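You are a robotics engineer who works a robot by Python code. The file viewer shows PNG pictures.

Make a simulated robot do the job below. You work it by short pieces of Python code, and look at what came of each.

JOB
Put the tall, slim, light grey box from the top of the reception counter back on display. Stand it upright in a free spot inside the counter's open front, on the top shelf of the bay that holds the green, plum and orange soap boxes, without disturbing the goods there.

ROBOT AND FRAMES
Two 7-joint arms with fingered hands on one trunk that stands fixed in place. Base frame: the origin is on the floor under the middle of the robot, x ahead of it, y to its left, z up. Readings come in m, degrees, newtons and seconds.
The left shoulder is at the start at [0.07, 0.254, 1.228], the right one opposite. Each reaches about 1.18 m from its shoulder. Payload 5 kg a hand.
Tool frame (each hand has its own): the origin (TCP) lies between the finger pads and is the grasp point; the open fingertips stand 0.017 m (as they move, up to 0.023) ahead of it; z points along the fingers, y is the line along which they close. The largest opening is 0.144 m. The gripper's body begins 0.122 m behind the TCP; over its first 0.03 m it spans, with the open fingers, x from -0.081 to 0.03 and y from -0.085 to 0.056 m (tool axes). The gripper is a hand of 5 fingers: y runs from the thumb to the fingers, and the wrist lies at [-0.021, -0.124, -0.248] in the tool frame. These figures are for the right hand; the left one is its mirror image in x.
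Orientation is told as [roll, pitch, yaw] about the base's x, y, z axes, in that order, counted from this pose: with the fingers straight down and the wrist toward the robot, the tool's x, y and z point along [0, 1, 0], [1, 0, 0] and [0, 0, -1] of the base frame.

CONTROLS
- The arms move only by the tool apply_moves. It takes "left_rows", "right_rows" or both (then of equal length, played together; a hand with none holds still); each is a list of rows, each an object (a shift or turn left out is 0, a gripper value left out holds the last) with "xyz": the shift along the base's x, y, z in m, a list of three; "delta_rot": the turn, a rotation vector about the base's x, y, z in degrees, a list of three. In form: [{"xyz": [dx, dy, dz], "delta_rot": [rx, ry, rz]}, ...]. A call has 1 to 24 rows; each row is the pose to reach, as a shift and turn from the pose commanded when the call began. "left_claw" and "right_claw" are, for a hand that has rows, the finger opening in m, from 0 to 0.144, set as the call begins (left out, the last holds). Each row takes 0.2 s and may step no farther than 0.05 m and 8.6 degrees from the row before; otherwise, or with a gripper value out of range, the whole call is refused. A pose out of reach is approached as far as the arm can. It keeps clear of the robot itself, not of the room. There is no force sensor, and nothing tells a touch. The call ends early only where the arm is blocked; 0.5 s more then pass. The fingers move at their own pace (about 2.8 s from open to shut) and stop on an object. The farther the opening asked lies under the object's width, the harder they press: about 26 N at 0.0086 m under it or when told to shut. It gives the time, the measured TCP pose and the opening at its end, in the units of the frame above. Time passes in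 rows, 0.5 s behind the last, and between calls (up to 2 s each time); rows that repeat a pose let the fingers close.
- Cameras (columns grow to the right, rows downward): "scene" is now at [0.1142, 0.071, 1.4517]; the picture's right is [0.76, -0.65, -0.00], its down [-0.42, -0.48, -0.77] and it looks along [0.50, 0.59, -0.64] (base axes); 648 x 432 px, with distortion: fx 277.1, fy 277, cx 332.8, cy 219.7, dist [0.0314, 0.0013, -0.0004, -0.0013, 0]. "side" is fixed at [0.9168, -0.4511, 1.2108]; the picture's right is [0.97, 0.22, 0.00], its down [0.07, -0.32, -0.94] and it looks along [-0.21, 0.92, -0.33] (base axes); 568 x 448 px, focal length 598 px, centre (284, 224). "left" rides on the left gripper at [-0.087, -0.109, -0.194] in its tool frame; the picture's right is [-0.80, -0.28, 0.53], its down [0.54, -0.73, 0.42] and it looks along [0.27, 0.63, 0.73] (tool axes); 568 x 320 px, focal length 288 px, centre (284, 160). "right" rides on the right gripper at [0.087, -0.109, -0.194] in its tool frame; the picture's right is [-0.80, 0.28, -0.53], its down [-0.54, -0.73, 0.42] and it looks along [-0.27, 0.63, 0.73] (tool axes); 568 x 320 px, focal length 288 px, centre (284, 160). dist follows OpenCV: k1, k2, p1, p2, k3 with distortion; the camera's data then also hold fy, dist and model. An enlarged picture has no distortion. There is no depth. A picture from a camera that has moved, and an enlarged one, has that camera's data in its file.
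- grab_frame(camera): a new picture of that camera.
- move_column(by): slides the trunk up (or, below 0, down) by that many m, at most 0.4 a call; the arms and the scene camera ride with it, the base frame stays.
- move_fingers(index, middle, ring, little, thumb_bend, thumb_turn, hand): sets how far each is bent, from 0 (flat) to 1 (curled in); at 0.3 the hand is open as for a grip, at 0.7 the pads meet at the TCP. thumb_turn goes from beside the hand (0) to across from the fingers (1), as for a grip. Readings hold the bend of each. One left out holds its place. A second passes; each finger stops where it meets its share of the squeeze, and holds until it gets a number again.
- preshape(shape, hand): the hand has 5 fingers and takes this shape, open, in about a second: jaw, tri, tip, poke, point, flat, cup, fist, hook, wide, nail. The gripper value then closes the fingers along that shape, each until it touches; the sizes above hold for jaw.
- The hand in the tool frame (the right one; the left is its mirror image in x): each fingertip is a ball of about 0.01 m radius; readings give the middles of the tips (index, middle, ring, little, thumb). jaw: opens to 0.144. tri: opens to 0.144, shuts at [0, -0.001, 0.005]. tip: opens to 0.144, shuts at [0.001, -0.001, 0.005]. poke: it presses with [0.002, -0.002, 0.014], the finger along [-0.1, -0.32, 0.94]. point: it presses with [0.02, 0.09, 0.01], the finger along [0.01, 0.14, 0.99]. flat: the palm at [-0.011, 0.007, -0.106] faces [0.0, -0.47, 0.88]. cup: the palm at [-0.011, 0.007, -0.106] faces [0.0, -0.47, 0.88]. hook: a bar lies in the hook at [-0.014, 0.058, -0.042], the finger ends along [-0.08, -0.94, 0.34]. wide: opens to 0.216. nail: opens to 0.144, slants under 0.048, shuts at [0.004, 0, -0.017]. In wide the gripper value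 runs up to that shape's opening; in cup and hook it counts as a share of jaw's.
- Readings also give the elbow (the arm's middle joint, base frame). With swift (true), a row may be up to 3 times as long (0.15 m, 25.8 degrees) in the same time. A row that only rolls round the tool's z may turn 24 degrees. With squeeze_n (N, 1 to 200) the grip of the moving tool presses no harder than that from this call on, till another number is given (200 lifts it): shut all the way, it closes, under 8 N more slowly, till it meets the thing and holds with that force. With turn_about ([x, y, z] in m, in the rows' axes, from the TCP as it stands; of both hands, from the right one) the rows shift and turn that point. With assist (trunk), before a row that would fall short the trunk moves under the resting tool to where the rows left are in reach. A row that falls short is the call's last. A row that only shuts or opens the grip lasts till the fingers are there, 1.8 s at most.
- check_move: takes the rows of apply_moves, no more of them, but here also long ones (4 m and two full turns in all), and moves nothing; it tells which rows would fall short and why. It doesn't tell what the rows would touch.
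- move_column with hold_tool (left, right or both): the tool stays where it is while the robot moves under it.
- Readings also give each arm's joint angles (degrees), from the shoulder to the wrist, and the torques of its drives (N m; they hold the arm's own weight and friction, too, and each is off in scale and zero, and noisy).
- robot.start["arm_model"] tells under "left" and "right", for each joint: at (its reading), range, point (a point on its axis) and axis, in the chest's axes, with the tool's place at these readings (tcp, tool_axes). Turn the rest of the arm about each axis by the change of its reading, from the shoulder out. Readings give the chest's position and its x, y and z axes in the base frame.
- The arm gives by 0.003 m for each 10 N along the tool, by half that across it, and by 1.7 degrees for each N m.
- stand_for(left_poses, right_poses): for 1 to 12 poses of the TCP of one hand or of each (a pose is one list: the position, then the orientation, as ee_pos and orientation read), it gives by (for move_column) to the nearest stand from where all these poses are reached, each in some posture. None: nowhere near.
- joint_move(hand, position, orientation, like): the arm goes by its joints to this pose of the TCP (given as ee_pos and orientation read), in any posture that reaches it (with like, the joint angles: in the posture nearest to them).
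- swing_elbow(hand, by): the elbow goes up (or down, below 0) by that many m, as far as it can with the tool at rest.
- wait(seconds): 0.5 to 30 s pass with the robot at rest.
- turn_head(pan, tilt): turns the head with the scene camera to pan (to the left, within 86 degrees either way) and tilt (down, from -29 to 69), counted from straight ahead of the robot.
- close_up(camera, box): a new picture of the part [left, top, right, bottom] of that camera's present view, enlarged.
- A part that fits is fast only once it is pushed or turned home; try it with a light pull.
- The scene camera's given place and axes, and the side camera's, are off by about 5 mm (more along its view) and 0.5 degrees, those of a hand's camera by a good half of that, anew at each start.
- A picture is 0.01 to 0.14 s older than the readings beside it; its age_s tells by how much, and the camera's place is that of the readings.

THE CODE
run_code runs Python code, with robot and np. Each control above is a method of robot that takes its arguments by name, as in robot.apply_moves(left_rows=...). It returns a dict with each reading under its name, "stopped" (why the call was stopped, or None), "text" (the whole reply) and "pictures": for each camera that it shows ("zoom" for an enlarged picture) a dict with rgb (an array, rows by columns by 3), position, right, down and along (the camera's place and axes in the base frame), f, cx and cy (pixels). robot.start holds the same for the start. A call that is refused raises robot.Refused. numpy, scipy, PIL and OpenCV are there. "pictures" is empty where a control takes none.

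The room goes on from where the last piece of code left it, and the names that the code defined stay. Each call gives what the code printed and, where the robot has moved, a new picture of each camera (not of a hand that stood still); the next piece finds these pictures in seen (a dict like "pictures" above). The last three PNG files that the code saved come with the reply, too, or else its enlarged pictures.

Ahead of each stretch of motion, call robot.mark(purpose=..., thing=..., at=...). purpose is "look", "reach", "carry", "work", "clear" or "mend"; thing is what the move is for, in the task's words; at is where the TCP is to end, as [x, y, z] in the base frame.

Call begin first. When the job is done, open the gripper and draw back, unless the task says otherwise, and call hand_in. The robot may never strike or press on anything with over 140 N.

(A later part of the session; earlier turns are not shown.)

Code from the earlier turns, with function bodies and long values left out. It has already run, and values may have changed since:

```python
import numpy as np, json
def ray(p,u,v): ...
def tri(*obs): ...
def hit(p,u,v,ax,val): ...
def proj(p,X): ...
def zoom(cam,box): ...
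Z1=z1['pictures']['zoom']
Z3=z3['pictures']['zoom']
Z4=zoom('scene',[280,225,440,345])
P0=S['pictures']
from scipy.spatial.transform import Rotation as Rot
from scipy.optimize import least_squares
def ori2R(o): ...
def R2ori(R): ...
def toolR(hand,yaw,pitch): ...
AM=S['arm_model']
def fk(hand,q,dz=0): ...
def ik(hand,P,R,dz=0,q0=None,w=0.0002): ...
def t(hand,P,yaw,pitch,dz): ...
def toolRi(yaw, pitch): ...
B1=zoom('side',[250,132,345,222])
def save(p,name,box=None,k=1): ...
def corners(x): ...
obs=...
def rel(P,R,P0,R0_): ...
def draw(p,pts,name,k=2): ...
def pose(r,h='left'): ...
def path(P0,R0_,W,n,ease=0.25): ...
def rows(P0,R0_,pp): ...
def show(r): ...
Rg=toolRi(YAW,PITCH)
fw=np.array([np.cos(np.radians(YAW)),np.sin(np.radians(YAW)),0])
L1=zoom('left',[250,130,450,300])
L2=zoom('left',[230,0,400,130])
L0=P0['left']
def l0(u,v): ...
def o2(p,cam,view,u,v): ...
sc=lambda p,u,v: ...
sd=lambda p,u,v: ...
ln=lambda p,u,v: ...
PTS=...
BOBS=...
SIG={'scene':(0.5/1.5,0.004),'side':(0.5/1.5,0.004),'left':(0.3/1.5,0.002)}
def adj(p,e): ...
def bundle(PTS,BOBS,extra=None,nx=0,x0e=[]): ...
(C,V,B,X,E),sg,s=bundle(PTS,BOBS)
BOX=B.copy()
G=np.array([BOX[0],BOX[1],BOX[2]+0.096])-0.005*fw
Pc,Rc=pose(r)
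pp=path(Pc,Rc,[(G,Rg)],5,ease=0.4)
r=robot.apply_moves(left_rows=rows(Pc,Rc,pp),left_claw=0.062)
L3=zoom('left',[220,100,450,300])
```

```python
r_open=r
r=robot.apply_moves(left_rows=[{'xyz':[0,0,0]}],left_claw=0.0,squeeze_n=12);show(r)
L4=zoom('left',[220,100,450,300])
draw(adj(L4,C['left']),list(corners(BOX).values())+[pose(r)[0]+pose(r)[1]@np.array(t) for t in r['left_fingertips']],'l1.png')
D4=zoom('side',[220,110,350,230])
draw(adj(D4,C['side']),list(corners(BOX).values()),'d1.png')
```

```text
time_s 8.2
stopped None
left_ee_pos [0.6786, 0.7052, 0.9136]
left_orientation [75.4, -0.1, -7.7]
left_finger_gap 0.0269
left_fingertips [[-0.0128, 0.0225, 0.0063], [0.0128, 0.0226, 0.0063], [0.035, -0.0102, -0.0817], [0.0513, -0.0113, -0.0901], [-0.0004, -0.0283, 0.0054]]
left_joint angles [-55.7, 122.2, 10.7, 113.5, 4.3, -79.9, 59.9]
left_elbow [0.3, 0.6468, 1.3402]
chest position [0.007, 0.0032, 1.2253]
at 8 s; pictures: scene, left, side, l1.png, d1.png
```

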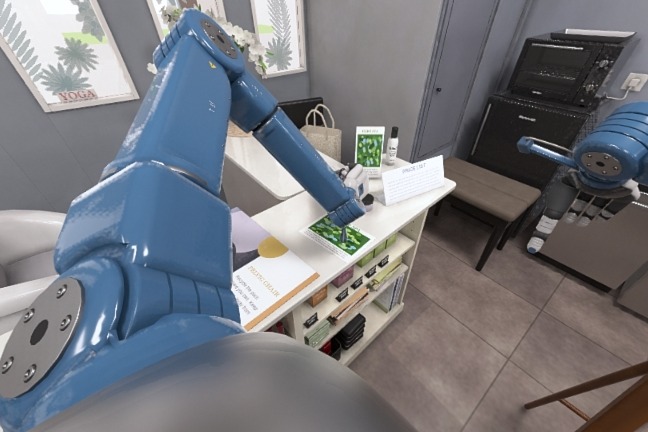

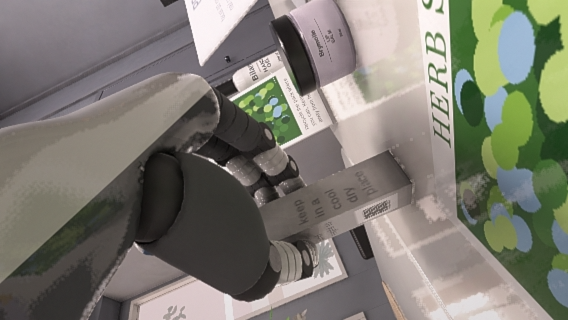

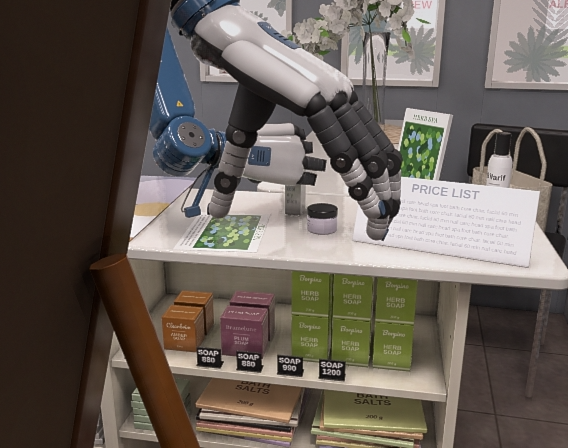

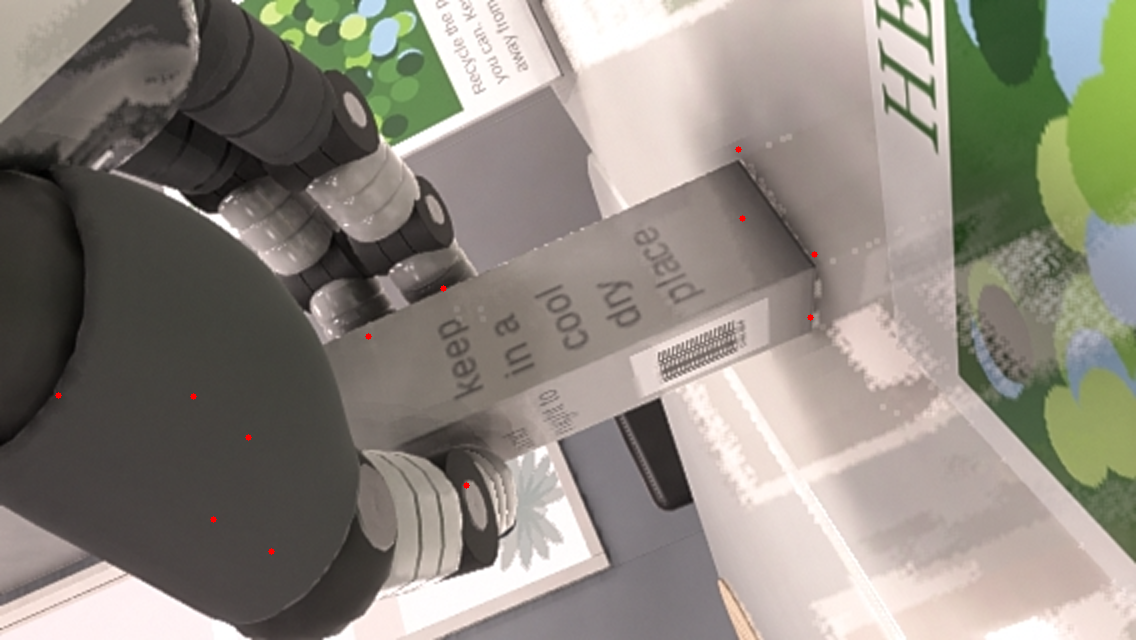

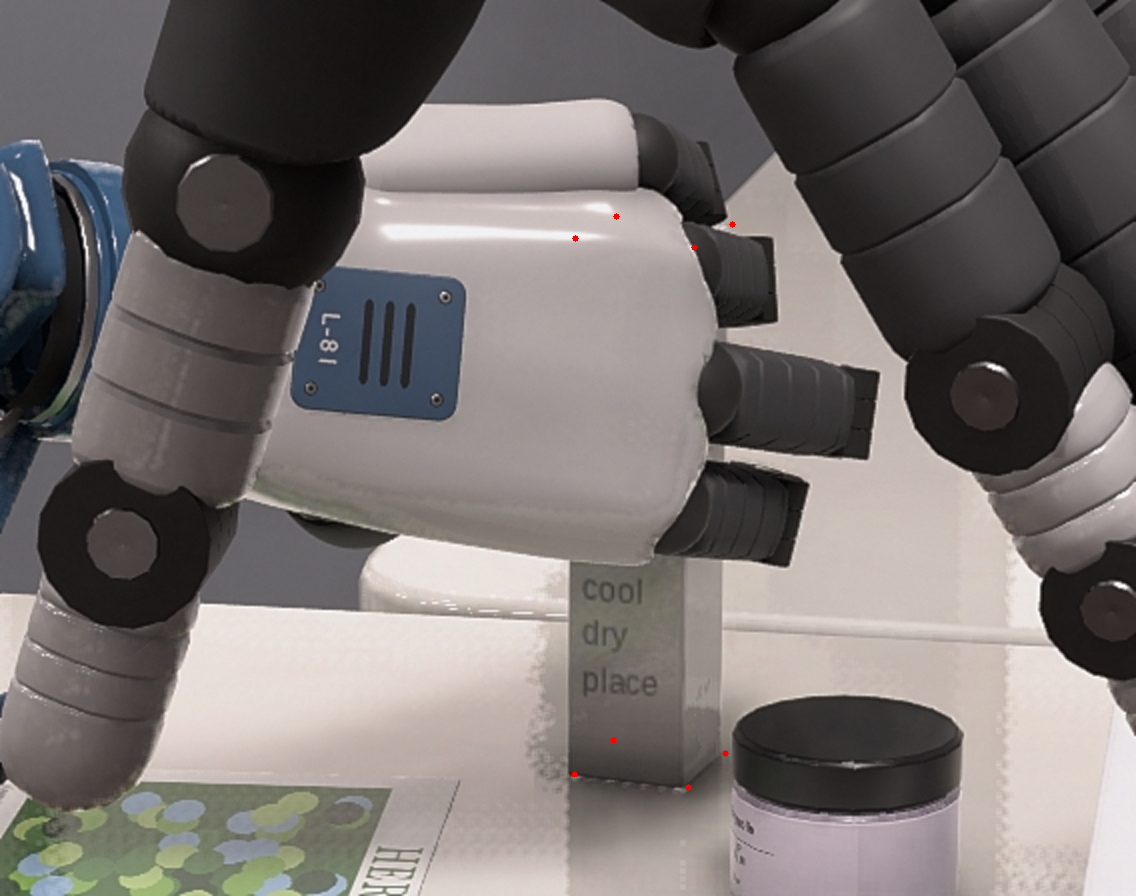

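```python
r_grip=r
Pg,Rgm=pose(r)
print('PIP outer',Rgm.T@(hit(adj(D4,C['side']),440,205,1,0.652)-Pg),'hand top',Rgm.T@(hit(adj(D4,C['side']),305,50,1,0.60)-Pg))
# box in tool frame
BOXg=BOX.copy();BOXg[:2]+=-0.0022*Rgm[:2,1]
cT={k:Rgm.T@(v-Pg) for k,v in corners(BOXg).items()}
print({k:v for k,v in cT.items()})
Rz=lambda a:Rot.from_euler('z',a,degrees=True).as_matrix()
Rp=Rz(10.3)@Rgm
W=[(Pg+[-0.002,-0.008,0.035],Rgm),([0.668,0.60,0.958],Rz(2)@Rgm),([0.668,0.47,0.952],Rz(6)@Rgm),([0.68,0.405,0.92],Rz(8)@Rgm),([0.73,0.395,0.81],Rp),([0.84,0.405,0.70],Rp),([0.905,0.43,0.67],Rp),([0.912,0.465,0.667],Rp)]
pp=path(Pg,Rgm,W,23,ease=0.15)
rw=rows(Pg,Rgm,pp)
print(robot.check_move(left_rows=rw)['text'])
def seg(a,b,n=12): return np.linspace(a,b,n)
_,_,rp=fk('right',r['right_joint angles']);Pr,Rr=pose(r,'right')
RP=np.vstack([seg(rp[3],rp[5]),seg(rp[5],Pr+Rr@[-.02,0.02,-.11]),seg(Pr+Rr@[0,-.05,-.13],Pr+Rr@[0,-.083,0]),seg(Pr+Rr@[0,.03,-.11],Pr+Rr@[0,.083,0]),seg(rp[6],Pr+Rr@[.087,-.109,-.194])])
def dcounter(Xs):
    ye=0.4435+ (Xs[:,0]-0.24)*0.0447
    dy=np.maximum(ye-Xs[:,1],0);dz=np.maximum(np.maximum(Xs[:,2]-0.819,0.794-Xs[:,2]),0)
    return np.hypot(dy,dz).min()
handpts=np.array([[x,y,z] for x in(-.034,.082) for y in(-.03,.06) for z in(-.045,-.08,-.12,-.18)]+[[-.1,-.109,-.194],[-.025,.03,.017],[.025,.03,.017]])
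q=r['left_joint angles'];prev=Pg
for P,R in pp:
    q,e,a,pts=ik('left',P,R,0,q)
    A=np.vstack([seg(pts[1],pts[3]),seg(pts[3],pts[5]),seg(pts[5],P+R@[.02,0,-.11])])
    bx=np.vstack([seg(P+R@cT[k+'b'],P+R@cT[k+'t']) for k in('LF','LB','RF','RB')])
    print(P.round(3),'%.3f'%np.linalg.norm(P-prev),'e%.3f'%e,q.round(0),pts[3].round(2),'arm-ctr %.3f box %.3f hand %.3f right %.3f'%(dcounter(A),dcounter(bx),dcounter(P+handpts@R.T),np.linalg.norm(A[:,None]-RP[None],axis=2).min()));prev=P
```

```text
PIP outer [ 0.0126  0.0785 -0.0478] hand top [ 0.0806  0.0264 -0.127 ]
{'LFb': array([-0.0945, -0.0195,  0.0149]), 'LFt': array([ 0.0514, -0.0192, -0.0231]), 'LBb': array([-0.0864, -0.0195,  0.0459]), 'LBt': array([ 0.0595, -0.0192,  0.0079]), 'RFb': array([-0.0946,  0.0139,  0.0149]), 'RFt': array([ 0.0513,  0.0142, -0.0231]), 'RBb': array([-0.0865,  0.014 ,  0.0459]), 'RBt': array([0.0594, 0.0142, 0.0079])}
left hand would fall short: row 10, 11, 12, 13, 14, 15, 16, 17, 18, 19, 20, 21, 22, 23 (row 10: joint 1, 2 at its end (1 is at the shoulder); short by 0.036 m and 1.0 degrees; another posture of the arm reaches the last pose; with assist the robot looks for a place from which the rows are in reach)
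left fingertips at the last pose, as now bent (base frame): [[0.934, 0.47, 0.654], [0.934, 0.476, 0.678], [0.905, 0.396, 0.722], [0.904, 0.392, 0.74], [0.884, 0.469, 0.666]]
[0.678 0.704 0.927] 0.013 e0.000 [-55. 122.  11. 113.   5. -79.  59.] [0.3  0.65 1.35] arm-ctr 0.155 box 0.012 hand 0.060 right 0.392
[0.677 0.699 0.947] 0.021 e0.000 [-52. 122.  10. 115.   6. -79.  57.] [0.29 0.65 1.36] arm-ctr 0.175 box 0.033 hand 0.080 right 0.378
[0.674 0.681 0.953] 0.019 e0.000 [-52. 123.  11. 117.   8. -82.  57.] [0.3  0.64 1.36] arm-ctr 0.181 box 0.039 hand 0.086 right 0.361
[0.67  0.642 0.957] 0.039 e0.000 [-54. 126.  15. 119.  11. -87.  58.] [0.32 0.63 1.36] arm-ctr 0.185 box 0.043 hand 0.091 right 0.331
[0.668 0.601 0.958] 0.041 e0.000 [-57. 130.  18. 121.  15. -92.  59.] [0.35 0.61 1.37] arm-ctr 0.186 box 0.044 hand 0.107 right 0.303
[0.668 0.565 0.958] 0.036 e0.000 [-60. 133.  22. 122.  19. -96.  61.] [0.37 0.59 1.36] arm-ctr 0.186 box 0.043 hand 0.110 right 0.280
[0.668 0.529 0.956] 0.036 e0.000 [ -63.  137.   26.  122.   24. -100.   62.] [0.4  0.56 1.36] arm-ctr 0.187 box 0.042 hand 0.109 right 0.260
[0.668 0.494 0.954] 0.035 e0.000 [ -64.  143.   27.  122.   29. -102.   66.] [0.43 0.53 1.37] arm-ctr 0.195 box 0.040 hand 0.107 right 0.237
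[0.668 0.459 0.95 ] 0.035 e0.006 [ -64.  145.   30.  122.   33. -102.   67.] [0.44 0.51 1.37] arm-ctr 0.207 box 0.036 hand 0.103 right 0.216
[0.674 0.421 0.936] 0.041 e0.020 [ -64.  145.   33.  123.   35. -100.   66.] [0.44 0.51 1.37] arm-ctr 0.217 box 0.028 hand 0.094 right 0.194
[0.682 0.404 0.915] 0.028 e0.030 [-64. 145.  33. 123.  36. -96.  67.] [0.44 0.51 1.37] arm-ctr 0.215 box 0.036 hand 0.084 right 0.183
[0.694 0.399 0.886] 0.032 e0.040 [-64. 145.  31. 121.  35. -91.  69.] [0.44 0.51 1.37] arm-ctr 0.201 box 0.041 hand 0.067 right 0.182
[0.709 0.396 0.85 ] 0.039 e0.052 [-64. 145.  29. 120.  34. -84.  70.] [0.44 0.51 1.37] arm-ctr 0.187 box 0.045 hand 0.058 right 0.186
[0.726 0.395 0.816] 0.038 e0.064 [-64. 145.  27. 117.  33. -77.  72.] [0.44 0.51 1.37] arm-ctr 0.177 box 0.047 hand 0.050 right 0.193
[0.746 0.395 0.787] 0.035 e0.077 [-64. 145.  25. 115.  32. -71.  73.] [0.44 0.51 1.37] arm-ctr 0.173 box 0.048 hand 0.048 right 0.201
[0.77  0.397 0.76 ] 0.036 e0.091 [-64. 145.  23. 113.  30. -65.  74.] [0.44 0.51 1.37] arm-ctr 0.171 box 0.048 hand 0.050 right 0.211
[0.796 0.399 0.734] 0.037 e0.107 [-64. 145.  22. 110.  29. -59.  75.] [0.44 0.51 1.37] arm-ctr 0.164 box 0.047 hand 0.061 right 0.221
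[0.823 0.403 0.711] 0.036 e0.125 [-64. 145.  20. 107.  27. -53.  76.] [0.44 0.51 1.37] arm-ctr 0.155 box 0.052 hand 0.077 right 0.233
[0.853 0.407 0.693] 0.035 e0.143 [-64. 145.  19. 105.  25. -48.  77.] [0.44 0.51 1.37] arm-ctr 0.145 box 0.061 hand 0.087 right 0.244
[0.888 0.418 0.677] 0.041 e0.164 [-64. 145.  18. 101.  24. -44.  78.] [0.44 0.51 1.37] arm-ctr 0.130 box 0.069 hand 0.082 right 0.257
[0.906 0.433 0.669] 0.025 e0.173 [-64. 145.  17. 100.  23. -41.  78.] [0.43 0.51 1.37] arm-ctr 0.115 box 0.071 hand 0.072 right 0.264
[0.911 0.453 0.667] 0.021 e0.174 [-64. 145.  16.  98.  22. -40.  79.] [0.43 0.52 1.37] arm-ctr 0.099 box 0.071 hand 0.056 right 0.272
[0.912 0.465 0.667] 0.012 e0.173 [-64. 145.  15.  98.  22. -40.  79.] [0.43 0.52 1.37] arm-ctr 0.089 box 0.071 hand 0.048 right 0.277
at 8 s; pictures: scene, side
```

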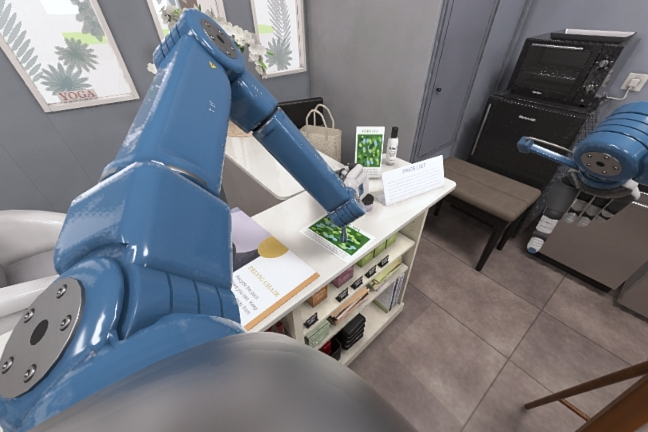

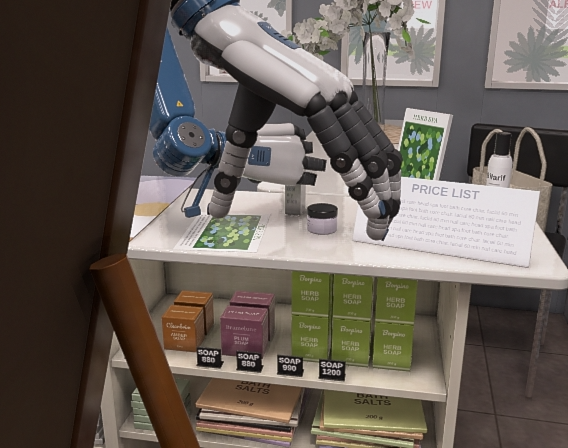

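```python
def jac(q):
    p,R,_=fk('left',q);J=np.zeros((6,7))
    for i in range(7):
        d=np.array(q,float);d[i]+=0.01;p2,R2,_=fk('left',d)
        J[:3,i]=(p2-p)/0.01;J[3:,i]=Rot.from_matrix(R2@R.T).as_rotvec()/0.01
    return J
def selfmotion(P,R,q,steps=60,st=4):
    out=[];q=ik('left',P,R,0,q)[0];nprev=None
    for i in range(steps):
        n=np.linalg.svd(jac(q))[2][-1]
        if nprev is None:
            if fk('left',q+n)[2][3][2]>fk('left',q)[2][3][2]: n=-n
        elif n@nprev<0: n=-n
        nprev=n;q,e,a,pts=ik('left',P,R,0,q+st*n);out.append((q,e,pts[3]))
    return out
Pl=np.array([0.675,0.69,0.955])
sm=selfmotion(Pl,Rgm,r['left_joint angles'])
for q,e,el in sm[::3]: print(q.round(0),'%.3f'%e,el.round(3))
def sim(pp,q,verbose=True):
    prev=pp[0][0]
    for P,R in pp:
        q,e,a,pts=ik('left',P,R,0,q)
        A=np.vstack([seg(pts[1],pts[3]),seg(pts[3],pts[5]),seg(pts[5],P+R@[.02,0,-.11])])
        bx=np.vstack([seg(P+R@cT[k+'b'],P+R@cT[k+'t']) for k in('LF','LB','RF','RB')])
        print(P.round(3),'e%.3f'%e,q.round(0),pts[3].round(2),'arm-ctr %.3f box %.3f hand %.3f right %.3f'%(dcounter(A),dcounter(bx),dcounter(P+handpts@R.T),np.linalg.norm(A[:,None]-RP[None],axis=2).min()))
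    return q
for zt in (1.2,1.12,1.05):
    q=min(sm,key=lambda s:abs(s[2][2]-zt))[0];print(zt,q.round(0));sim(pp[2::2]+[(np.array([0.912,0.54,0.653]),Rp)],q)
```

```text
[-52. 120.  12. 116.   6. -81.  54.] 0.000 [0.281 0.656 1.35 ]
[-55. 115.  19. 116.   4. -81.  48.] 0.000 [0.257 0.676 1.317]
[-60. 110.  28. 116.   2. -81.  43.] 0.000 [0.238 0.689 1.287]
[-64. 108.  33. 116.   1. -81.  40.] 0.000 [0.229 0.694 1.271]
[-64. 108.  33. 116.   1. -81.  40.] 0.000 [0.229 0.694 1.271]
[-64. 108.  33. 116.   1. -81.  40.] 0.000 [0.229 0.694 1.271]
[-64. 108.  33. 116.   1. -81.  40.] 0.000 [0.229 0.694 1.271]
[-64. 108.  33. 116.   1. -81.  40.] 0.000 [0.229 0.694 1.271]
[-64. 108.  33. 116.   1. -81.  40.] 0.000 [0.229 0.694 1.271]
[-64. 108.  33. 116.   1. -81.  40.] 0.000 [0.229 0.694 1.271]
[-64. 108.  33. 116.   1. -81.  40.] 0.000 [0.229 0.694 1.271]
[-64. 108.  33. 116.   1. -81.  40.] 0.000 [0.229 0.694 1.271]
[-64. 108.  33. 116.   1. -81.  40.] 0.000 [0.229 0.694 1.271]
[-64. 108.  33. 116.   1. -81.  40.] 0.000 [0.229 0.694 1.271]
[-64. 108.  33. 116.   1. -81.  40.] 0.000 [0.229 0.694 1.271]
[-64. 108.  33. 116.   1. -81.  40.] 0.000 [0.229 0.694 1.271]
[-64. 108.  33. 116.   1. -81.  40.] 0.000 [0.229 0.694 1.271]
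[-64. 108.  33. 116.   1. -81.  40.] 0.000 [0.229 0.694 1.271]
[-64. 108.  33. 116.   1. -81.  40.] 0.000 [0.229 0.694 1.271]
[-64. 108.  33. 116.   1. -81.  40.] 0.000 [0.229 0.694 1.271]
1.2 [-64. 108.  33. 116.   1. -81.  40.]
[0.674 0.681 0.953] e0.000 [-64. 110.  32. 117.   2. -83.  42.] [0.24 0.69 1.28] arm-ctr 0.181 box 0.039 hand 0.086 right 0.361
[0.668 0.601 0.958] e0.000 [-64. 121.  30. 121.  10. -94.  49.] [0.31 0.65 1.31] arm-ctr 0.186 box 0.044 hand 0.107 right 0.303
[0.668 0.529 0.956] e0.000 [ -64.  135.   28.  122.   22. -101.   60.] [0.39 0.57 1.35] arm-ctr 0.187 box 0.042 hand 0.109 right 0.260
[0.668 0.459 0.95 ] e0.006 [ -64.  145.   30.  122.   33. -102.   67.] [0.44 0.51 1.37] arm-ctr 0.207 box 0.036 hand 0.103 right 0.216
[0.682 0.404 0.915] e0.030 [-64. 145.  33. 123.  36. -96.  67.] [0.44 0.51 1.37] arm-ctr 0.215 box 0.036 hand 0.084 right 0.183
[0.709 0.396 0.85 ] e0.052 [-64. 145.  29. 120.  34. -84.  70.] [0.44 0.51 1.37] arm-ctr 0.187 box 0.045 hand 0.058 right 0.186
[0.746 0.395 0.787] e0.077 [-64. 145.  25. 115.  32. -71.  73.] [0.44 0.51 1.37] arm-ctr 0.173 box 0.048 hand 0.048 right 0.201
[0.796 0.399 0.734] e0.107 [-64. 145.  22. 110.  29. -59.  75.] [0.44 0.51 1.37] arm-ctr 0.164 box 0.047 hand 0.061 right 0.221
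[0.853 0.407 0.693] e0.143 [-64. 145.  19. 105.  25. -48.  77.] [0.44 0.51 1.37] arm-ctr 0.145 box 0.061 hand 0.087 right 0.244
[0.906 0.433 0.669] e0.173 [-64. 145.  17. 100.  23. -41.  78.] [0.43 0.51 1.37] arm-ctr 0.115 box 0.071 hand 0.072 right 0.264
[0.912 0.465 0.667] e0.173 [-64. 145.  15.  98.  22. -40.  79.] [0.43 0.52 1.37] arm-ctr 0.089 box 0.071 hand 0.048 right 0.277
[0.912 0.54  0.653] e0.177 [-64. 145.  10.  95.  20. -37.  82.] [0.43 0.52 1.37] arm-ctr 0.025 box 0.085 hand 0.041 right 0.309
1.12 [-64. 108.  33. 116.   1. -81.  40.]
[0.674 0.681 0.953] e0.000 [-64. 110.  32. 117.   2. -83.  42.] [0.24 0.69 1.28] arm-ctr 0.181 box 0.039 hand 0.086 right 0.361
[0.668 0.601 0.958] e0.000 [-64. 121.  30. 121.  10. -94.  49.] [0.31 0.65 1.31] arm-ctr 0.186 box 0.044 hand 0.107 right 0.303
[0.668 0.529 0.956] e0.000 [ -64.  135.   28.  122.   22. -101.   60.] [0.39 0.57 1.35] arm-ctr 0.187 box 0.042 hand 0.109 right 0.260
[0.668 0.459 0.95 ] e0.006 [ -64.  145.   30.  122.   33. -102.   67.] [0.44 0.51 1.37] arm-ctr 0.207 box 0.036 hand 0.103 right 0.216
[0.682 0.404 0.915] e0.030 [-64. 145.  33. 123.  36. -96.  67.] [0.44 0.51 1.37] arm-ctr 0.215 box 0.036 hand 0.084 right 0.183
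[0.709 0.396 0.85 ] e0.052 [-64. 145.  29. 120.  34. -84.  70.] [0.44 0.51 1.37] arm-ctr 0.187 box 0.045 hand 0.058 right 0.186
[0.746 0.395 0.787] e0.077 [-64. 145.  25. 115.  32. -71.  73.] [0.44 0.51 1.37] arm-ctr 0.173 box 0.048 hand 0.048 right 0.201
[0.796 0.399 0.734] e0.107 [-64. 145.  22. 110.  29. -59.  75.] [0.44 0.51 1.37] arm-ctr 0.164 box 0.047 hand 0.061 right 0.221
[0.853 0.407 0.693] e0.143 [-64. 145.  19. 105.  25. -48.  77.] [0.44 0.51 1.37] arm-ctr 0.145 box 0.061 hand 0.087 right 0.244
[0.906 0.433 0.669] e0.173 [-64. 145.  17. 100.  23. -41.  78.] [0.43 0.51 1.37] arm-ctr 0.115 box 0.071 hand 0.072 right 0.264
[0.912 0.465 0.667] e0.173 [-64. 145.  15.  98.  22. -40.  79.] [0.43 0.52 1.37] arm-ctr 0.089 box 0.071 hand 0.048 right 0.277
[0.912 0.54  0.653] e0.177 [-64. 145.  10.  95.  20. -37.  82.] [0.43 0.52 1.37] arm-ctr 0.025 box 0.085 hand 0.041 right 0.309
1.05 [-64. 108.  33. 116.   1. -81.  40.]
[0.674 0.681 0.953] e0.000 [-64. 110.  32. 117.   2. -83.  42.] [0.24 0.69 1.28] arm-ctr 0.181 box 0.039 hand 0.086 right 0.361
[0.668 0.601 0.958] e0.000 [-64. 121.  30. 121.  10. -94.  49.] [0.31 0.65 1.31] arm-ctr 0.186 box 0.044 hand 0.107 right 0.303
[0.668 0.529 0.956] e0.000 [ -64.  135.   28.  122.   22. -101.   60.] [0.39 0.57 1.35] arm-ctr 0.187 box 0.042 hand 0.109 right 0.260
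[0.668 0.459 0.95 ] e0.006 [ -64.  145.   30.  122.   33. -102.   67.] [0.44 0.51 1.37] arm-ctr 0.207 box 0.036 hand 0.103 right 0.216
[0.682 0.404 0.915] e0.030 [-64. 145.  33. 123.  36. -96.  67.] [0.44 0.51 1.37] arm-ctr 0.215 box 0.036 hand 0.084 right 0.183
[0.709 0.396 0.85 ] e0.052 [-64. 145.  29. 120.  34. -84.  70.] [0.44 0.51 1.37] arm-ctr 0.187 box 0.045 hand 0.058 right 0.186
[0.746 0.395 0.787] e0.077 [-64. 145.  25. 115.  32. -71.  73.] [0.44 0.51 1.37] arm-ctr 0.173 box 0.048 hand 0.048 right 0.201
[0.796 0.399 0.734] e0.107 [-64. 145.  22. 110.  29. -59.  75.] [0.44 0.51 1.37] arm-ctr 0.164 box 0.047 hand 0.061 right 0.221
[0.853 0.407 0.693] e0.143 [-64. 145.  19. 105.  25. -48.  77.] [0.44 0.51 1.37] arm-ctr 0.145 box 0.061 hand 0.087 right 0.244
[0.906 0.433 0.669] e0.173 [-64. 145.  17. 100.  23. -41.  78.] [0.43 0.51 1.37] arm-ctr 0.115 box 0.071 hand 0.072 right 0.264
[0.912 0.465 0.667] e0.173 [-64. 145.  15.  98.  22. -40.  79.] [0.43 0.52 1.37] arm-ctr 0.089 box 0.071 hand 0.048 right 0.277
[0.912 0.54  0.653] e0.177 [-64. 145.  10.  95.  20. -37.  82.] [0.43 0.52 1.37] arm-ctr 0.025 box 0.085 hand 0.041 right 0.309
at 8 s; pictures: none, as the robot has not moved
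```

```python
from scipy.optimize import minimize
upT=Rgm.T@np.array([0,0,1.])
def jl(qs,qe,n=21):
    o=[]
    for t_ in np.linspace(0,1,n):
        q=qs+(qe-qs)*t_;P,R,pts=fk('left',q);o.append((q,P,R,pts))
    return o
def rep(o):
    for q,P,R,pts in o:
        A=np.vstack([seg(pts[1],pts[3]),seg(pts[3],pts[5]),seg(pts[5],P+R@[.02,0,-.11])])
        print(q.round(0),P.round(3),'tilt %.0f yaw %.0f'%(np.degrees(np.arccos(np.clip((R@upT)[2],-1,1))),np.degrees(np.arctan2(R[1,2],R[0,2]))),'elb',pts[3].round(2),'boxz %.3f camz %.3f ctr %.3f right %.3f'%(min((P+R@v)[2] for v in cT.values()),(P+R@[-.1,-.109,-.194])[2],dcounter(A),np.linalg.norm(A[:,None]-RP[None],axis=2).min()))
for Ps,ys in [([0.665,0.69,0.99],0),([0.655,0.69,0.99],-15)]:
    qs=np.array(r['left_joint angles'])
    for P,R in path(Pg,Rgm,[(np.array(Ps),Rz(ys)@Rgm)],5): qs=ik('left',P,R,0,qs)[0]
    for Pe,ye in [([0.69,0.43,0.98],0),([0.70,0.43,0.98],-15)]:
        best=None
        for seed in ([20,50,-40,115,-20,-95,0],[40,55,-60,115,-10,-95,10],[55,55,-80,115,0,-100,30],[70,50,-100,115,10,-100,50]):
            qe,e,a,pts=ik('left',np.array(Pe),Rz(ye)@Rgm,0,seed)
            o=jl(qs,qe)
            print(Ps,ys,Pe,ye,qe.round(0),'e%.3f'%e,pts[3].round(2),'maxtilt %.0f'%max(np.degrees(np.arccos(np.clip((R@upT)[2],-1,1))) for _,_,R,_ in o),'minz %.3f maxy %.3f minx %.3f len %.2f'%(min(x[1][2] for x in o),max(x[1][1] for x in o),min(x[1][0] for x in o),np.linalg.norm(np.diff([x[1] for x in o],axis=0),axis=1).sum()))
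```

```text
[0.665, 0.69, 0.99] 0 [0.69, 0.43, 0.98] 0 [  33.   41.  -43.  123.  -27. -105.   -9.] e0.000 [0.29 0.55 0.93] maxtilt 5 minz 0.912 maxy 0.790 minx 0.542 len 0.60
[0.665, 0.69, 0.99] 0 [0.69, 0.43, 0.98] 0 [  47.   49.  -61.  123.  -17. -110.    4.] e0.000 [0.32 0.59 1.01] maxtilt 4 minz 0.905 maxy 0.802 minx 0.523 len 0.65
[0.665, 0.69, 0.99] 0 [0.69, 0.43, 0.98] 0 [  64.   53.  -83.  123.   -6. -113.   17.] e0.000 [0.35 0.61 1.1 ] maxtilt 8 minz 0.886 maxy 0.813 minx 0.502 len 0.70
[0.665, 0.69, 0.99] 0 [0.69, 0.43, 0.98] 0 [  83.   52. -105.  123.    5. -113.   30.] e0.000 [0.38 0.6  1.18] maxtilt 14 minz 0.850 maxy 0.819 minx 0.480 len 0.77
[0.665, 0.69, 0.99] 0 [0.7, 0.43, 0.98] -15 [ 28.  50. -41. 129. -19. -90.  -8.] e0.000 [0.24 0.6  0.96] maxtilt 4 minz 0.920 maxy 0.765 minx 0.563 len 0.53
[0.665, 0.69, 0.99] 0 [0.7, 0.43, 0.98] -15 [ 44.  58. -61. 129. -14. -94.   4.] e0.000 [0.27 0.63 1.04] maxtilt 5 minz 0.918 maxy 0.779 minx 0.548 len 0.57
[0.665, 0.69, 0.99] 0 [0.7, 0.43, 0.98] -15 [ 62.  61. -82. 129.  -9. -96.  15.] e0.000 [0.3  0.65 1.11] maxtilt 7 minz 0.905 maxy 0.794 minx 0.528 len 0.63
[0.665, 0.69, 0.99] 0 [0.7, 0.43, 0.98] -15 [  82.   60. -106.  129.   -3.  -97.   26.] e0.000 [0.33 0.64 1.18] maxtilt 12 minz 0.878 maxy 0.805 minx 0.506 len 0.70
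[0.655, 0.69, 0.99] -15 [0.69, 0.43, 0.98] 0 [  33.   41.  -43.  123.  -27. -105.   -9.] e0.000 [0.29 0.55 0.93] maxtilt 7 minz 0.929 maxy 0.745 minx 0.587 len 0.45
[0.655, 0.69, 0.99] -15 [0.69, 0.43, 0.98] 0 [  47.   49.  -61.  123.  -17. -110.    4.] e0.000 [0.32 0.59 1.01] maxtilt 6 minz 0.918 maxy 0.763 minx 0.568 len 0.51
[0.655, 0.69, 0.99] -15 [0.69, 0.43, 0.98] 0 [  64.   53.  -83.  123.   -6. -113.   17.] e0.000 [0.35 0.61 1.1 ] maxtilt 7 minz 0.895 maxy 0.777 minx 0.546 len 0.58
[0.655, 0.69, 0.99] -15 [0.69, 0.43, 0.98] 0 [  83.   52. -105.  123.    5. -113.   30.] e0.000 [0.38 0.6  1.18] maxtilt 14 minz 0.857 maxy 0.787 minx 0.526 len 0.65
[0.655, 0.69, 0.99] -15 [0.7, 0.43, 0.98] -15 [ 28.  50. -41. 129. -19. -90.  -8.] e0.000 [0.24 0.6  0.96] maxtilt 3 minz 0.933 maxy 0.724 minx 0.599 len 0.40
[0.655, 0.69, 0.99] -15 [0.7, 0.43, 0.98] -15 [ 44.  58. -61. 129. -14. -94.   4.] e0.000 [0.27 0.63 1.04] maxtilt 3 minz 0.927 maxy 0.741 minx 0.582 len 0.45
[0.655, 0.69, 0.99] -15 [0.7, 0.43, 0.98] -15 [ 62.  61. -82. 129.  -9. -96.  15.] e0.000 [0.3  0.65 1.11] maxtilt 6 minz 0.912 maxy 0.757 minx 0.562 len 0.51
[0.655, 0.69, 0.99] -15 [0.7, 0.43, 0.98] -15 [  82.   60. -106.  129.   -3.  -97.   26.] e0.000 [0.33 0.64 1.18] maxtilt 12 minz 0.884 maxy 0.770 minx 0.543 len 0.58
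at 8 s; pictures: none, as the robot has not moved
```

```python
import time
q_g=np.array(r['left_joint angles'])
def ikj1(P,R,j1,seed):
    lo,hi=np.array(AM['left']['range']).T
    def f(v):
        p,r_,_=fk('left',np.r_[j1,v]);return np.r_[(p-P)*10,Rot.from_matrix(r_@R.T).as_rotvec()*2]
    s=least_squares(f,seed[1:]);return np.r_[j1,s.x],s.cost
res=[];t0=time.time()
for Ps,ys in [([0.665,0.68,0.99],-20),([0.655,0.66,0.99],-30),([0.645,0.63,0.99],-35),([0.63,0.60,0.99],-40),([0.62,0.60,1.0],-30)]:
    qs=q_g.copy()
    for P,R in path(Pg,Rgm,[(Pg+[-0.003,-0.005,0.04],Rz(-3)@Rgm),(np.array(Ps),Rz(ys)@Rgm)],6): qs=ik('left',P,R,0,qs)[0]
    print(Ps,ys,qs.round(0))
    for Pe,ye in [([0.69,0.45,0.98],-15),([0.70,0.45,0.98],-30),([0.66,0.50,0.98],-30),([0.66,0.42,0.98],-30)]:
        for j1 in (35,50):
            qe,c=ikj1(np.array(Pe),Rz(ye)@Rgm,j1,[44,58,-61,129,-14,-94,4])
            o=jl(qs,qe,11);T=np.array([x[1] for x in o])
            print('   ',Pe,ye,qe.round(0),o[-1][3][3].round(2),'tilt %.0f'%max(np.degrees(np.arccos(np.clip((R@upT)[2],-1,1))) for _,_,R,_ in o),'minz %.3f maxy %.3f minx %.3f len %.2f'%(T[:,2].min(),T[:,1].max(),T[:,0].min(),np.linalg.norm(np.diff(T,axis=0),axis=1).sum()))
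print(time.time()-t0)
```

```text
[0.665, 0.68, 0.99] -20 [-27. 117. -13. 123. -14. -63.  58.]
    [0.69, 0.45, 0.98] -15 [ 35.  58. -51. 130. -15. -91.   1.] [0.24 0.64 1.02] tilt 4 minz 0.942 maxy 0.718 minx 0.604 len 0.37
    [0.69, 0.45, 0.98] -15 [ 50.  63. -69. 130. -11. -93.  10.] [0.27 0.66 1.08] tilt 4 minz 0.934 maxy 0.734 minx 0.589 len 0.42
    [0.7, 0.45, 0.98] -30 [ 35.  70. -54. 132. -12. -71.   6.] [0.2  0.68 1.08] tilt 2 minz 0.948 maxy 0.705 minx 0.615 len 0.34
    [0.7, 0.45, 0.98] -30 [ 50.  72. -71. 132. -11. -73.  12.] [0.21 0.69 1.12] tilt 3 minz 0.943 maxy 0.718 minx 0.602 len 0.38
    [0.66, 0.5, 0.98] -30 [ 35.  81. -58. 135. -14. -67.  16.] [0.14 0.71 1.15] tilt 1 minz 0.963 maxy 0.701 minx 0.609 len 0.27
    [0.66, 0.5, 0.98] -30 [ 50.  82. -74. 135. -14. -68.  18.] [0.15 0.71 1.17] tilt 2 minz 0.959 maxy 0.714 minx 0.596 len 0.31
    [0.66, 0.42, 0.98] -30 [ 35.  69. -57. 138. -14. -78.   7.] [0.2  0.68 1.08] tilt 2 minz 0.945 maxy 0.699 minx 0.602 len 0.36
    [0.66, 0.42, 0.98] -30 [ 50.  72. -74. 138. -14. -79.  13.] [0.21 0.69 1.12] tilt 3 minz 0.940 maxy 0.711 minx 0.590 len 0.39
[0.655, 0.66, 0.99] -30 [-21. 119. -23. 125. -28. -57.  65.]
    [0.69, 0.45, 0.98] -15 [ 35.  58. -51. 130. -15. -91.   1.] [0.24 0.64 1.02] tilt 7 minz 0.953 maxy 0.691 minx 0.618 len 0.32
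    [0.69, 0.45, 0.98] -15 [ 50.  63. -69. 130. -11. -93.  10.] [0.27 0.66 1.08] tilt 7 minz 0.944 maxy 0.709 minx 0.602 len 0.37
    [0.7, 0.45, 0.98] -30 [ 35.  70. -54. 132. -12. -71.   6.] [0.2  0.68 1.08] tilt 3 minz 0.955 maxy 0.681 minx 0.622 len 0.29
    [0.7, 0.45, 0.98] -30 [ 50.  72. -71. 132. -11. -73.  12.] [0.21 0.69 1.12] tilt 3 minz 0.950 maxy 0.694 minx 0.609 len 0.34
    [0.66, 0.5, 0.98] -30 [ 35.  81. -58. 135. -14. -67.  16.] [0.14 0.71 1.15] tilt 2 minz 0.968 maxy 0.679 minx 0.613 len 0.23
    [0.66, 0.5, 0.98] -30 [ 50.  82. -74. 135. -14. -68.  18.] [0.15 0.71 1.17] tilt 2 minz 0.963 maxy 0.692 minx 0.601 len 0.27
    [0.66, 0.42, 0.98] -30 [ 35.  69. -57. 138. -14. -78.   7.] [0.2  0.68 1.08] tilt 3 minz 0.953 maxy 0.674 minx 0.610 len 0.31
    [0.66, 0.42, 0.98] -30 [ 50.  72. -74. 138. -14. -79.  13.] [0.21 0.69 1.12] tilt 4 minz 0.948 maxy 0.687 minx 0.597 len 0.35
[0.645, 0.63, 0.99] -35 [-19. 120. -26. 128. -34. -56.  68.]
    [0.69, 0.45, 0.98] -15 [ 35.  58. -51. 130. -15. -91.   1.] [0.24 0.64 1.02] tilt 9 minz 0.960 maxy 0.669 minx 0.618 len 0.29
    [0.69, 0.45, 0.98] -15 [ 50.  63. -69. 130. -11. -93.  10.] [0.27 0.66 1.08] tilt 9 minz 0.950 maxy 0.688 minx 0.603 len 0.35
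    [0.7, 0.45, 0.98] -30 [ 35.  70. -54. 132. -12. -71.   6.] [0.2  0.68 1.08] tilt 4 minz 0.961 maxy 0.657 minx 0.621 len 0.27
    [0.7, 0.45, 0.98] -30 [ 50.  72. -71. 132. -11. -73.  12.] [0.21 0.69 1.12] tilt 4 minz 0.955 maxy 0.673 minx 0.608 len 0.31
    [0.66, 0.5, 0.98] -30 [ 35.  81. -58. 135. -14. -67.  16.] [0.14 0.71 1.15] tilt 3 minz 0.971 maxy 0.656 minx 0.612 len 0.21
    [0.66, 0.5, 0.98] -30 [ 50.  82. -74. 135. -14. -68.  18.] [0.15 0.71 1.17] tilt 3 minz 0.967 maxy 0.671 minx 0.599 len 0.25
    [0.66, 0.42, 0.98] -30 [ 35.  69. -57. 138. -14. -78.   7.] [0.2  0.68 1.08] tilt 4 minz 0.959 maxy 0.649 minx 0.609 len 0.28
    [0.66, 0.42, 0.98] -30 [ 50.  72. -74. 138. -14. -79.  13.] [0.21 0.69 1.12] tilt 5 minz 0.954 maxy 0.662 minx 0.596 len 0.32
[0.63, 0.6, 0.99] -40 [-18. 121. -30. 131. -40. -56.  70.]
    [0.69, 0.45, 0.98] -15 [ 35.  58. -51. 130. -15. -91.   1.] [0.24 0.64 1.02] tilt 11 minz 0.966 maxy 0.647 minx 0.616 len 0.28
    [0.69, 0.45, 0.98] -15 [ 50.  63. -69. 130. -11. -93.  10.] [0.27 0.66 1.08] tilt 10 minz 0.957 maxy 0.666 minx 0.601 len 0.33
    [0.7, 0.45, 0.98] -30 [ 35.  70. -54. 132. -12. -71.   6.] [0.2  0.68 1.08] tilt 5 minz 0.966 maxy 0.635 minx 0.616 len 0.25
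    [0.7, 0.45, 0.98] -30 [ 50.  72. -71. 132. -11. -73.  12.] [0.21 0.69 1.12] tilt 6 minz 0.960 maxy 0.652 minx 0.605 len 0.30
    [0.66, 0.5, 0.98] -30 [ 35.  81. -58. 135. -14. -67.  16.] [0.14 0.71 1.15] tilt 4 minz 0.975 maxy 0.635 minx 0.607 len 0.19
    [0.66, 0.5, 0.98] -30 [ 50.  82. -74. 135. -14. -68.  18.] [0.15 0.71 1.17] tilt 4 minz 0.970 maxy 0.651 minx 0.595 len 0.24
    [0.66, 0.42, 0.98] -30 [ 35.  69. -57. 138. -14. -78.   7.] [0.2  0.68 1.08] tilt 6 minz 0.965 maxy 0.624 minx 0.605 len 0.26
    [0.66, 0.42, 0.98] -30 [ 50.  72. -74. 138. -14. -79.  13.] [0.21 0.69 1.12] tilt 6 minz 0.959 maxy 0.640 minx 0.593 len 0.30
[0.62, 0.6, 1.0] -30 [-21. 121. -23. 135. -24. -65.  62.]
    [0.69, 0.45, 0.98] -15 [ 35.  58. -51. 130. -15. -91.   1.] [0.24 0.64 1.02] tilt 6 minz 0.961 maxy 0.653 minx 0.596 len 0.30
    [0.69, 0.45, 0.98] -15 [ 50.  63. -69. 130. -11. -93.  10.] [0.27 0.66 1.08] tilt 6 minz 0.952 maxy 0.671 minx 0.580 len 0.36
    [0.7, 0.45, 0.98] -30 [ 35.  70. -54. 132. -12. -71.   6.] [0.2  0.68 1.08] tilt 2 minz 0.963 maxy 0.639 minx 0.600 len 0.27
    [0.7, 0.45, 0.98] -30 [ 50.  72. -71. 132. -11. -73.  12.] [0.21 0.69 1.12] tilt 3 minz 0.958 maxy 0.656 minx 0.588 len 0.32
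    [0.66, 0.5, 0.98] -30 [ 35.  81. -58. 135. -14. -67.  16.] [0.14 0.71 1.15] tilt 2 minz 0.973 maxy 0.638 minx 0.593 len 0.21
    [0.66, 0.5, 0.98] -30 [ 50.  82. -74. 135. -14. -68.  18.] [0.15 0.71 1.17] tilt 2 minz 0.969 maxy 0.653 minx 0.580 len 0.25
    [0.66, 0.42, 0.98] -30 [ 35.  69. -57. 138. -14. -78.   7.] [0.2  0.68 1.08] tilt 2 minz 0.962 maxy 0.629 minx 0.588 len 0.28
    [0.66, 0.42, 0.98] -30 [ 50.  72. -74. 138. -14. -79.  13.] [0.21 0.69 1.12] tilt 3 minz 0.956 maxy 0.645 minx 0.575 len 0.32
2.2211320400238037
at 8 s; pictures: none, as the robot has not moved
```

```python
Ps=np.array([0.645,0.63,0.995]);Rs=Rz(-35)@Rgm
pp1=path(Pg,Rgm,[(Pg+[-0.004,-0.006,0.04],Rz(-3)@Rgm),(Pg+[-0.018,-0.035,0.072],Rz(-18)@Rgm),(Ps,Rs)],8,ease=0.3)
qs=sim(pp1,q_g)
print(robot.check_move(left_rows=rows(Pg,Rgm,pp1))['text'])
Pe=np.array([0.67,0.47,0.985]);Re=Rz(-28)@Rgm
for j1 in (40,55):
    qe,c=ikj1(Pe,Re,j1,[44,58,-61,129,-14,-94,4]);rep(jl(qs,qe,9))
    W2=[([0.70,0.41,0.95],Rz(-22)@Rgm),([0.76,0.395,0.83],Rz(-10)@Rgm),([0.85,0.405,0.705],Rz(3)@Rgm),([0.905,0.43,0.67],Rp),([0.908,0.465,0.667],Rp)]
    pp2=path(Pe,Re,W2,17,ease=0.2)
    sim(pp2+[(np.array([0.905,0.54,0.653]),Rp)],qe)
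```

```text
0.000 [-40. 118.  -0. 120.  -3. -72.  56.] [0.24 0.67 1.37] arm-ctr 0.199 box 0.057 hand 0.104 right 0.400
[0.663 0.676 0.983] e0.000 [-33. 118.  -7. 123.  -9. -68.  57.] [0.22 0.67 1.39] arm-ctr 0.211 box 0.069 hand 0.116 right 0.411
[0.657 0.662 0.989] e0.000 [-27. 118. -14. 126. -16. -64.  59.] [0.2  0.67 1.4 ] arm-ctr 0.217 box 0.075 hand 0.122 right 0.417
[0.651 0.648 0.993] e0.000 [-22. 119. -21. 127. -24. -60.  62.] [0.18 0.67 1.41] arm-ctr 0.221 box 0.079 hand 0.126 right 0.417
[0.647 0.636 0.995] e0.000 [-19. 119. -25. 128. -30. -57.  65.] [0.17 0.67 1.42] arm-ctr 0.223 box 0.081 hand 0.128 right 0.413
[0.645 0.63  0.995] e0.000 [-18. 120. -27. 128. -33. -55.  67.] [0.17 0.67 1.42] arm-ctr 0.223 box 0.081 hand 0.128 right 0.411
every row is in reach
left fingertips at the last pose, as now bent (base frame): [[0.663, 0.618, 0.982], [0.668, 0.622, 1.006], [0.591, 0.587, 1.05], [0.587, 0.584, 1.068], [0.628, 0.653, 0.994]]
[-18. 120. -27. 128. -33. -55.  67.] [0.645 0.63  0.995] tilt 0 yaw 47 elb [0.17 0.67 1.42] boxz 0.900 camz 0.947 ctr 0.223 right 0.411
[-11. 114. -31. 129. -31. -58.  60.] [0.629 0.65  1.   ] tilt 2 yaw 52 elb [0.13 0.69 1.39] boxz 0.904 camz 0.942 ctr 0.225 right 0.426
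[ -3. 108. -35. 130. -28. -60.  53.] [0.617 0.658 0.998] tilt 4 yaw 55 elb [0.11 0.71 1.35] boxz 0.901 camz 0.935 ctr 0.221 right 0.433
[  4. 103. -40. 131. -25. -62.  46.] [0.612 0.653 0.99 ] tilt 4 yaw 58 elb [0.09 0.72 1.31] boxz 0.894 camz 0.927 ctr 0.214 right 0.431
[ 11.  97. -44. 132. -23. -65.  39.] [0.613 0.636 0.981] tilt 4 yaw 60 elb [0.09 0.72 1.27] boxz 0.884 camz 0.920 ctr 0.206 right 0.418
[ 18.  92. -48. 133. -20. -67.  32.] [0.621 0.608 0.973] tilt 4 yaw 60 elb [0.1  0.72 1.22] boxz 0.877 camz 0.916 ctr 0.200 right 0.395
[ 26.  86. -53. 134. -17. -69.  25.] [0.635 0.57  0.97 ] tilt 3 yaw 59 elb [0.11 0.72 1.18] boxz 0.874 camz 0.917 ctr 0.198 right 0.362
[ 33.  81. -57. 135. -15. -72.  18.] [0.652 0.523 0.974] tilt 2 yaw 57 elb [0.14 0.71 1.15] boxz 0.878 camz 0.924 ctr 0.204 right 0.321
[ 40.  75. -61. 136. -12. -74.  12.] [0.67  0.47  0.985] tilt 0 yaw 54 elb [0.18 0.7  1.12] boxz 0.890 camz 0.937 ctr 0.225 right 0.274
[0.674 0.46  0.982] e0.000 [ 40.  73. -61. 135. -12. -76.  10.] [0.19 0.69 1.11] arm-ctr 0.226 box 0.068 hand 0.135 right 0.268
[0.681 0.441 0.974] e0.000 [ 41.  68. -62. 134. -13. -80.   9.] [0.22 0.68 1.08] arm-ctr 0.228 box 0.060 hand 0.131 right 0.257
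[0.692 0.418 0.96 ] e0.000 [ 42.  62. -63. 131. -15. -85.   7.] [0.25 0.65 1.05] arm-ctr 0.229 box 0.049 hand 0.125 right 0.231
[0.706 0.407 0.941] e0.000 [ 42.  58. -64. 128. -17. -88.   7.] [0.27 0.63 1.03] arm-ctr 0.208 box 0.038 hand 0.113 right 0.215
[0.719 0.402 0.914] e0.000 [ 41.  54. -65. 123. -20. -89.   8.] [0.28 0.61 1.01] arm-ctr 0.185 box 0.034 hand 0.096 right 0.205
[0.733 0.398 0.883] e0.000 [ 41.  50. -66. 118. -22. -90.  10.] [0.29 0.59 0.99] arm-ctr 0.162 box 0.039 hand 0.080 right 0.199
[0.748 0.396 0.852] e0.000 [ 40.  46. -67. 112. -24. -91.  11.] [0.31 0.57 0.97] arm-ctr 0.140 box 0.042 hand 0.073 right 0.198
[0.764 0.395 0.823] e0.000 [ 40.  43. -67. 106. -25. -91.  13.] [0.32 0.55 0.96] arm-ctr 0.122 box 0.044 hand 0.065 right 0.198
[0.781 0.396 0.795] e0.000 [ 40.  39. -67.  99. -26. -90.  15.] [0.33 0.53 0.94] arm-ctr 0.108 box 0.045 hand 0.059 right 0.202
[0.799 0.397 0.766] e0.000 [ 41.  36. -67.  92. -27. -89.  17.] [0.34 0.5  0.93] arm-ctr 0.097 box 0.044 hand 0.057 right 0.208
[0.818 0.4   0.74 ] e0.000 [ 41.  32. -67.  84. -28. -88.  20.] [0.35 0.48 0.92] arm-ctr 0.091 box 0.043 hand 0.063 right 0.220
[0.839 0.403 0.716] e0.000 [ 42.  28. -67.  75. -28. -86.  22.] [0.37 0.45 0.92] arm-ctr 0.093 box 0.048 hand 0.076 right 0.235
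[0.863 0.408 0.695] e0.000 [ 44.  23. -67.  65. -28. -84.  24.] [0.39 0.41 0.92] arm-ctr 0.106 box 0.058 hand 0.084 right 0.247
[0.894 0.419 0.677] e0.000 [ 47.  17. -67.  50. -28. -80.  27.] [0.41 0.36 0.93] arm-ctr 0.138 box 0.069 hand 0.080 right 0.251
[0.906 0.434 0.669] e0.000 [ 49.  14. -66.  42. -28. -77.  29.] [0.43 0.34 0.93] arm-ctr 0.160 box 0.071 hand 0.071 right 0.250
[0.908 0.454 0.667] e0.000 [ 49.  15. -66.  41. -28. -75.  30.] [0.43 0.35 0.93] arm-ctr 0.145 box 0.071 hand 0.056 right 0.259
[0.908 0.465 0.667] e0.000 [ 49.  16. -66.  41. -28. -75.  30.] [0.42 0.35 0.94] arm-ctr 0.136 box 0.071 hand 0.048 right 0.264
[0.905 0.54  0.653] e0.000 [ 48.  20. -66.  38. -28. -69.  32.] [0.42 0.38 0.94] arm-ctr 0.100 box 0.085 hand 0.041 right 0.309
[-18. 120. -27. 128. -33. -55.  67.] [0.645 0.63  0.995] tilt 0 yaw 47 elb [0.17 0.67 1.42] boxz 0.900 camz 0.947 ctr 0.223 right 0.411
[ -9. 114. -33. 129. -31. -58.  61.] [0.623 0.659 1.002] tilt 3 yaw 53 elb [0.13 0.69 1.39] boxz 0.906 camz 0.944 ctr 0.227 right 0.434
[  0. 109. -40. 130. -28. -60.  54.] [0.607 0.672 0.998] tilt 4 yaw 57 elb [0.1  0.71 1.36] boxz 0.902 camz 0.936 ctr 0.222 right 0.446
[ 10. 103. -46. 131. -25. -63.  48.] [0.599 0.669 0.988] tilt 5 yaw 60 elb [0.08 0.72 1.31] boxz 0.891 camz 0.926 ctr 0.213 right 0.446
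[ 19.  98. -52. 132. -23. -65.  41.] [0.601 0.65  0.976] tilt 5 yaw 62 elb [0.08 0.72 1.27] boxz 0.879 camz 0.917 ctr 0.203 right 0.433
[ 28.  93. -59. 133. -20. -68.  35.] [0.611 0.619 0.967] tilt 4 yaw 62 elb [0.09 0.72 1.23] boxz 0.870 camz 0.913 ctr 0.196 right 0.407
[ 37.  87. -65. 134. -17. -70.  29.] [0.629 0.576 0.964] tilt 4 yaw 60 elb [0.11 0.72 1.19] boxz 0.867 camz 0.914 ctr 0.194 right 0.370
[ 46.  82. -71. 135. -14. -72.  22.] [0.649 0.526 0.97 ] tilt 2 yaw 58 elb [0.15 0.71 1.17] boxz 0.873 camz 0.922 ctr 0.201 right 0.325
[ 55.  77. -78. 136. -12. -75.  16.] [0.67  0.47  0.985] tilt 0 yaw 54 elb [0.19 0.7  1.15] boxz 0.890 camz 0.937 ctr 0.225 right 0.274
[0.674 0.46  0.982] e0.000 [ 55.  74. -78. 135. -12. -77.  15.] [0.2  0.7  1.14] arm-ctr 0.226 box 0.068 hand 0.135 right 0.268
[0.681 0.441 0.974] e0.000 [ 55.  70. -78. 134. -12. -82.  14.] [0.23 0.68 1.12] arm-ctr 0.228 box 0.060 hand 0.131 right 0.257
[0.692 0.418 0.96 ] e0.000 [ 55.  64. -78. 131. -13. -87.  14.] [0.27 0.66 1.1 ] arm-ctr 0.229 box 0.049 hand 0.125 right 0.231
[0.706 0.407 0.941] e0.000 [ 54.  60. -79. 128. -15. -90.  14.] [0.29 0.64 1.08] arm-ctr 0.222 box 0.038 hand 0.113 right 0.215
[0.719 0.402 0.914] e0.000 [ 53.  56. -80. 123. -16. -92.  16.] [0.31 0.62 1.06] arm-ctr 0.209 box 0.034 hand 0.096 right 0.205
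[0.733 0.398 0.883] e0.000 [ 52.  52. -80. 118. -18. -93.  17.] [0.32 0.6  1.04] arm-ctr 0.188 box 0.039 hand 0.080 right 0.199
[0.748 0.396 0.852] e0.000 [ 51.  49. -81. 112. -19. -94.  19.] [0.34 0.58 1.02] arm-ctr 0.167 box 0.042 hand 0.073 right 0.198
[0.764 0.395 0.823] e0.000 [ 51.  45. -81. 106. -19. -94.  21.] [0.35 0.56 1.01] arm-ctr 0.151 box 0.044 hand 0.065 right 0.198
[0.781 0.396 0.795] e0.000 [ 50.  42. -81.  99. -20. -94.  23.] [0.36 0.54 0.99] arm-ctr 0.136 box 0.045 hand 0.059 right 0.202
[0.799 0.397 0.766] e0.000 [ 50.  38. -81.  92. -20. -93.  25.] [0.37 0.52 0.98] arm-ctr 0.125 box 0.044 hand 0.057 right 0.208
[0.818 0.4   0.74 ] e0.000 [ 49.  34. -80.  84. -20. -91.  26.] [0.38 0.49 0.97] arm-ctr 0.118 box 0.043 hand 0.063 right 0.220
[0.839 0.403 0.716] e0.000 [ 49.  30. -80.  75. -20. -89.  28.] [0.4  0.46 0.96] arm-ctr 0.118 box 0.048 hand 0.076 right 0.235
[0.863 0.408 0.695] e0.000 [ 50.  25. -79.  65. -19. -87.  30.] [0.41 0.42 0.95] arm-ctr 0.126 box 0.058 hand 0.084 right 0.244
[0.894 0.419 0.677] e0.000 [ 52.  19. -79.  50. -19. -82.  32.] [0.43 0.37 0.95] arm-ctr 0.150 box 0.069 hand 0.080 right 0.245
[0.906 0.434 0.669] e0.000 [ 53.  16. -78.  42. -18. -79.  33.] [0.44 0.35 0.95] arm-ctr 0.160 box 0.071 hand 0.071 right 0.245
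[0.908 0.454 0.667] e0.000 [ 53.  17. -78.  41. -18. -77.  34.] [0.44 0.36 0.95] arm-ctr 0.145 box 0.071 hand 0.056 right 0.254
[0.908 0.465 0.667] e0.000 [ 53.  17. -78.  41. -18. -76.  34.] [0.44 0.36 0.96] arm-ctr 0.136 box 0.071 hand 0.048 right 0.259
[0.905 0.54  0.653] e0.000 [ 52.  21. -78.  38. -18. -70.  36.] [0.43 0.39 0.96] arm-ctr 0.100 box 0.085 hand 0.041 right 0.306
at 8 s; pictures: scene, side
```

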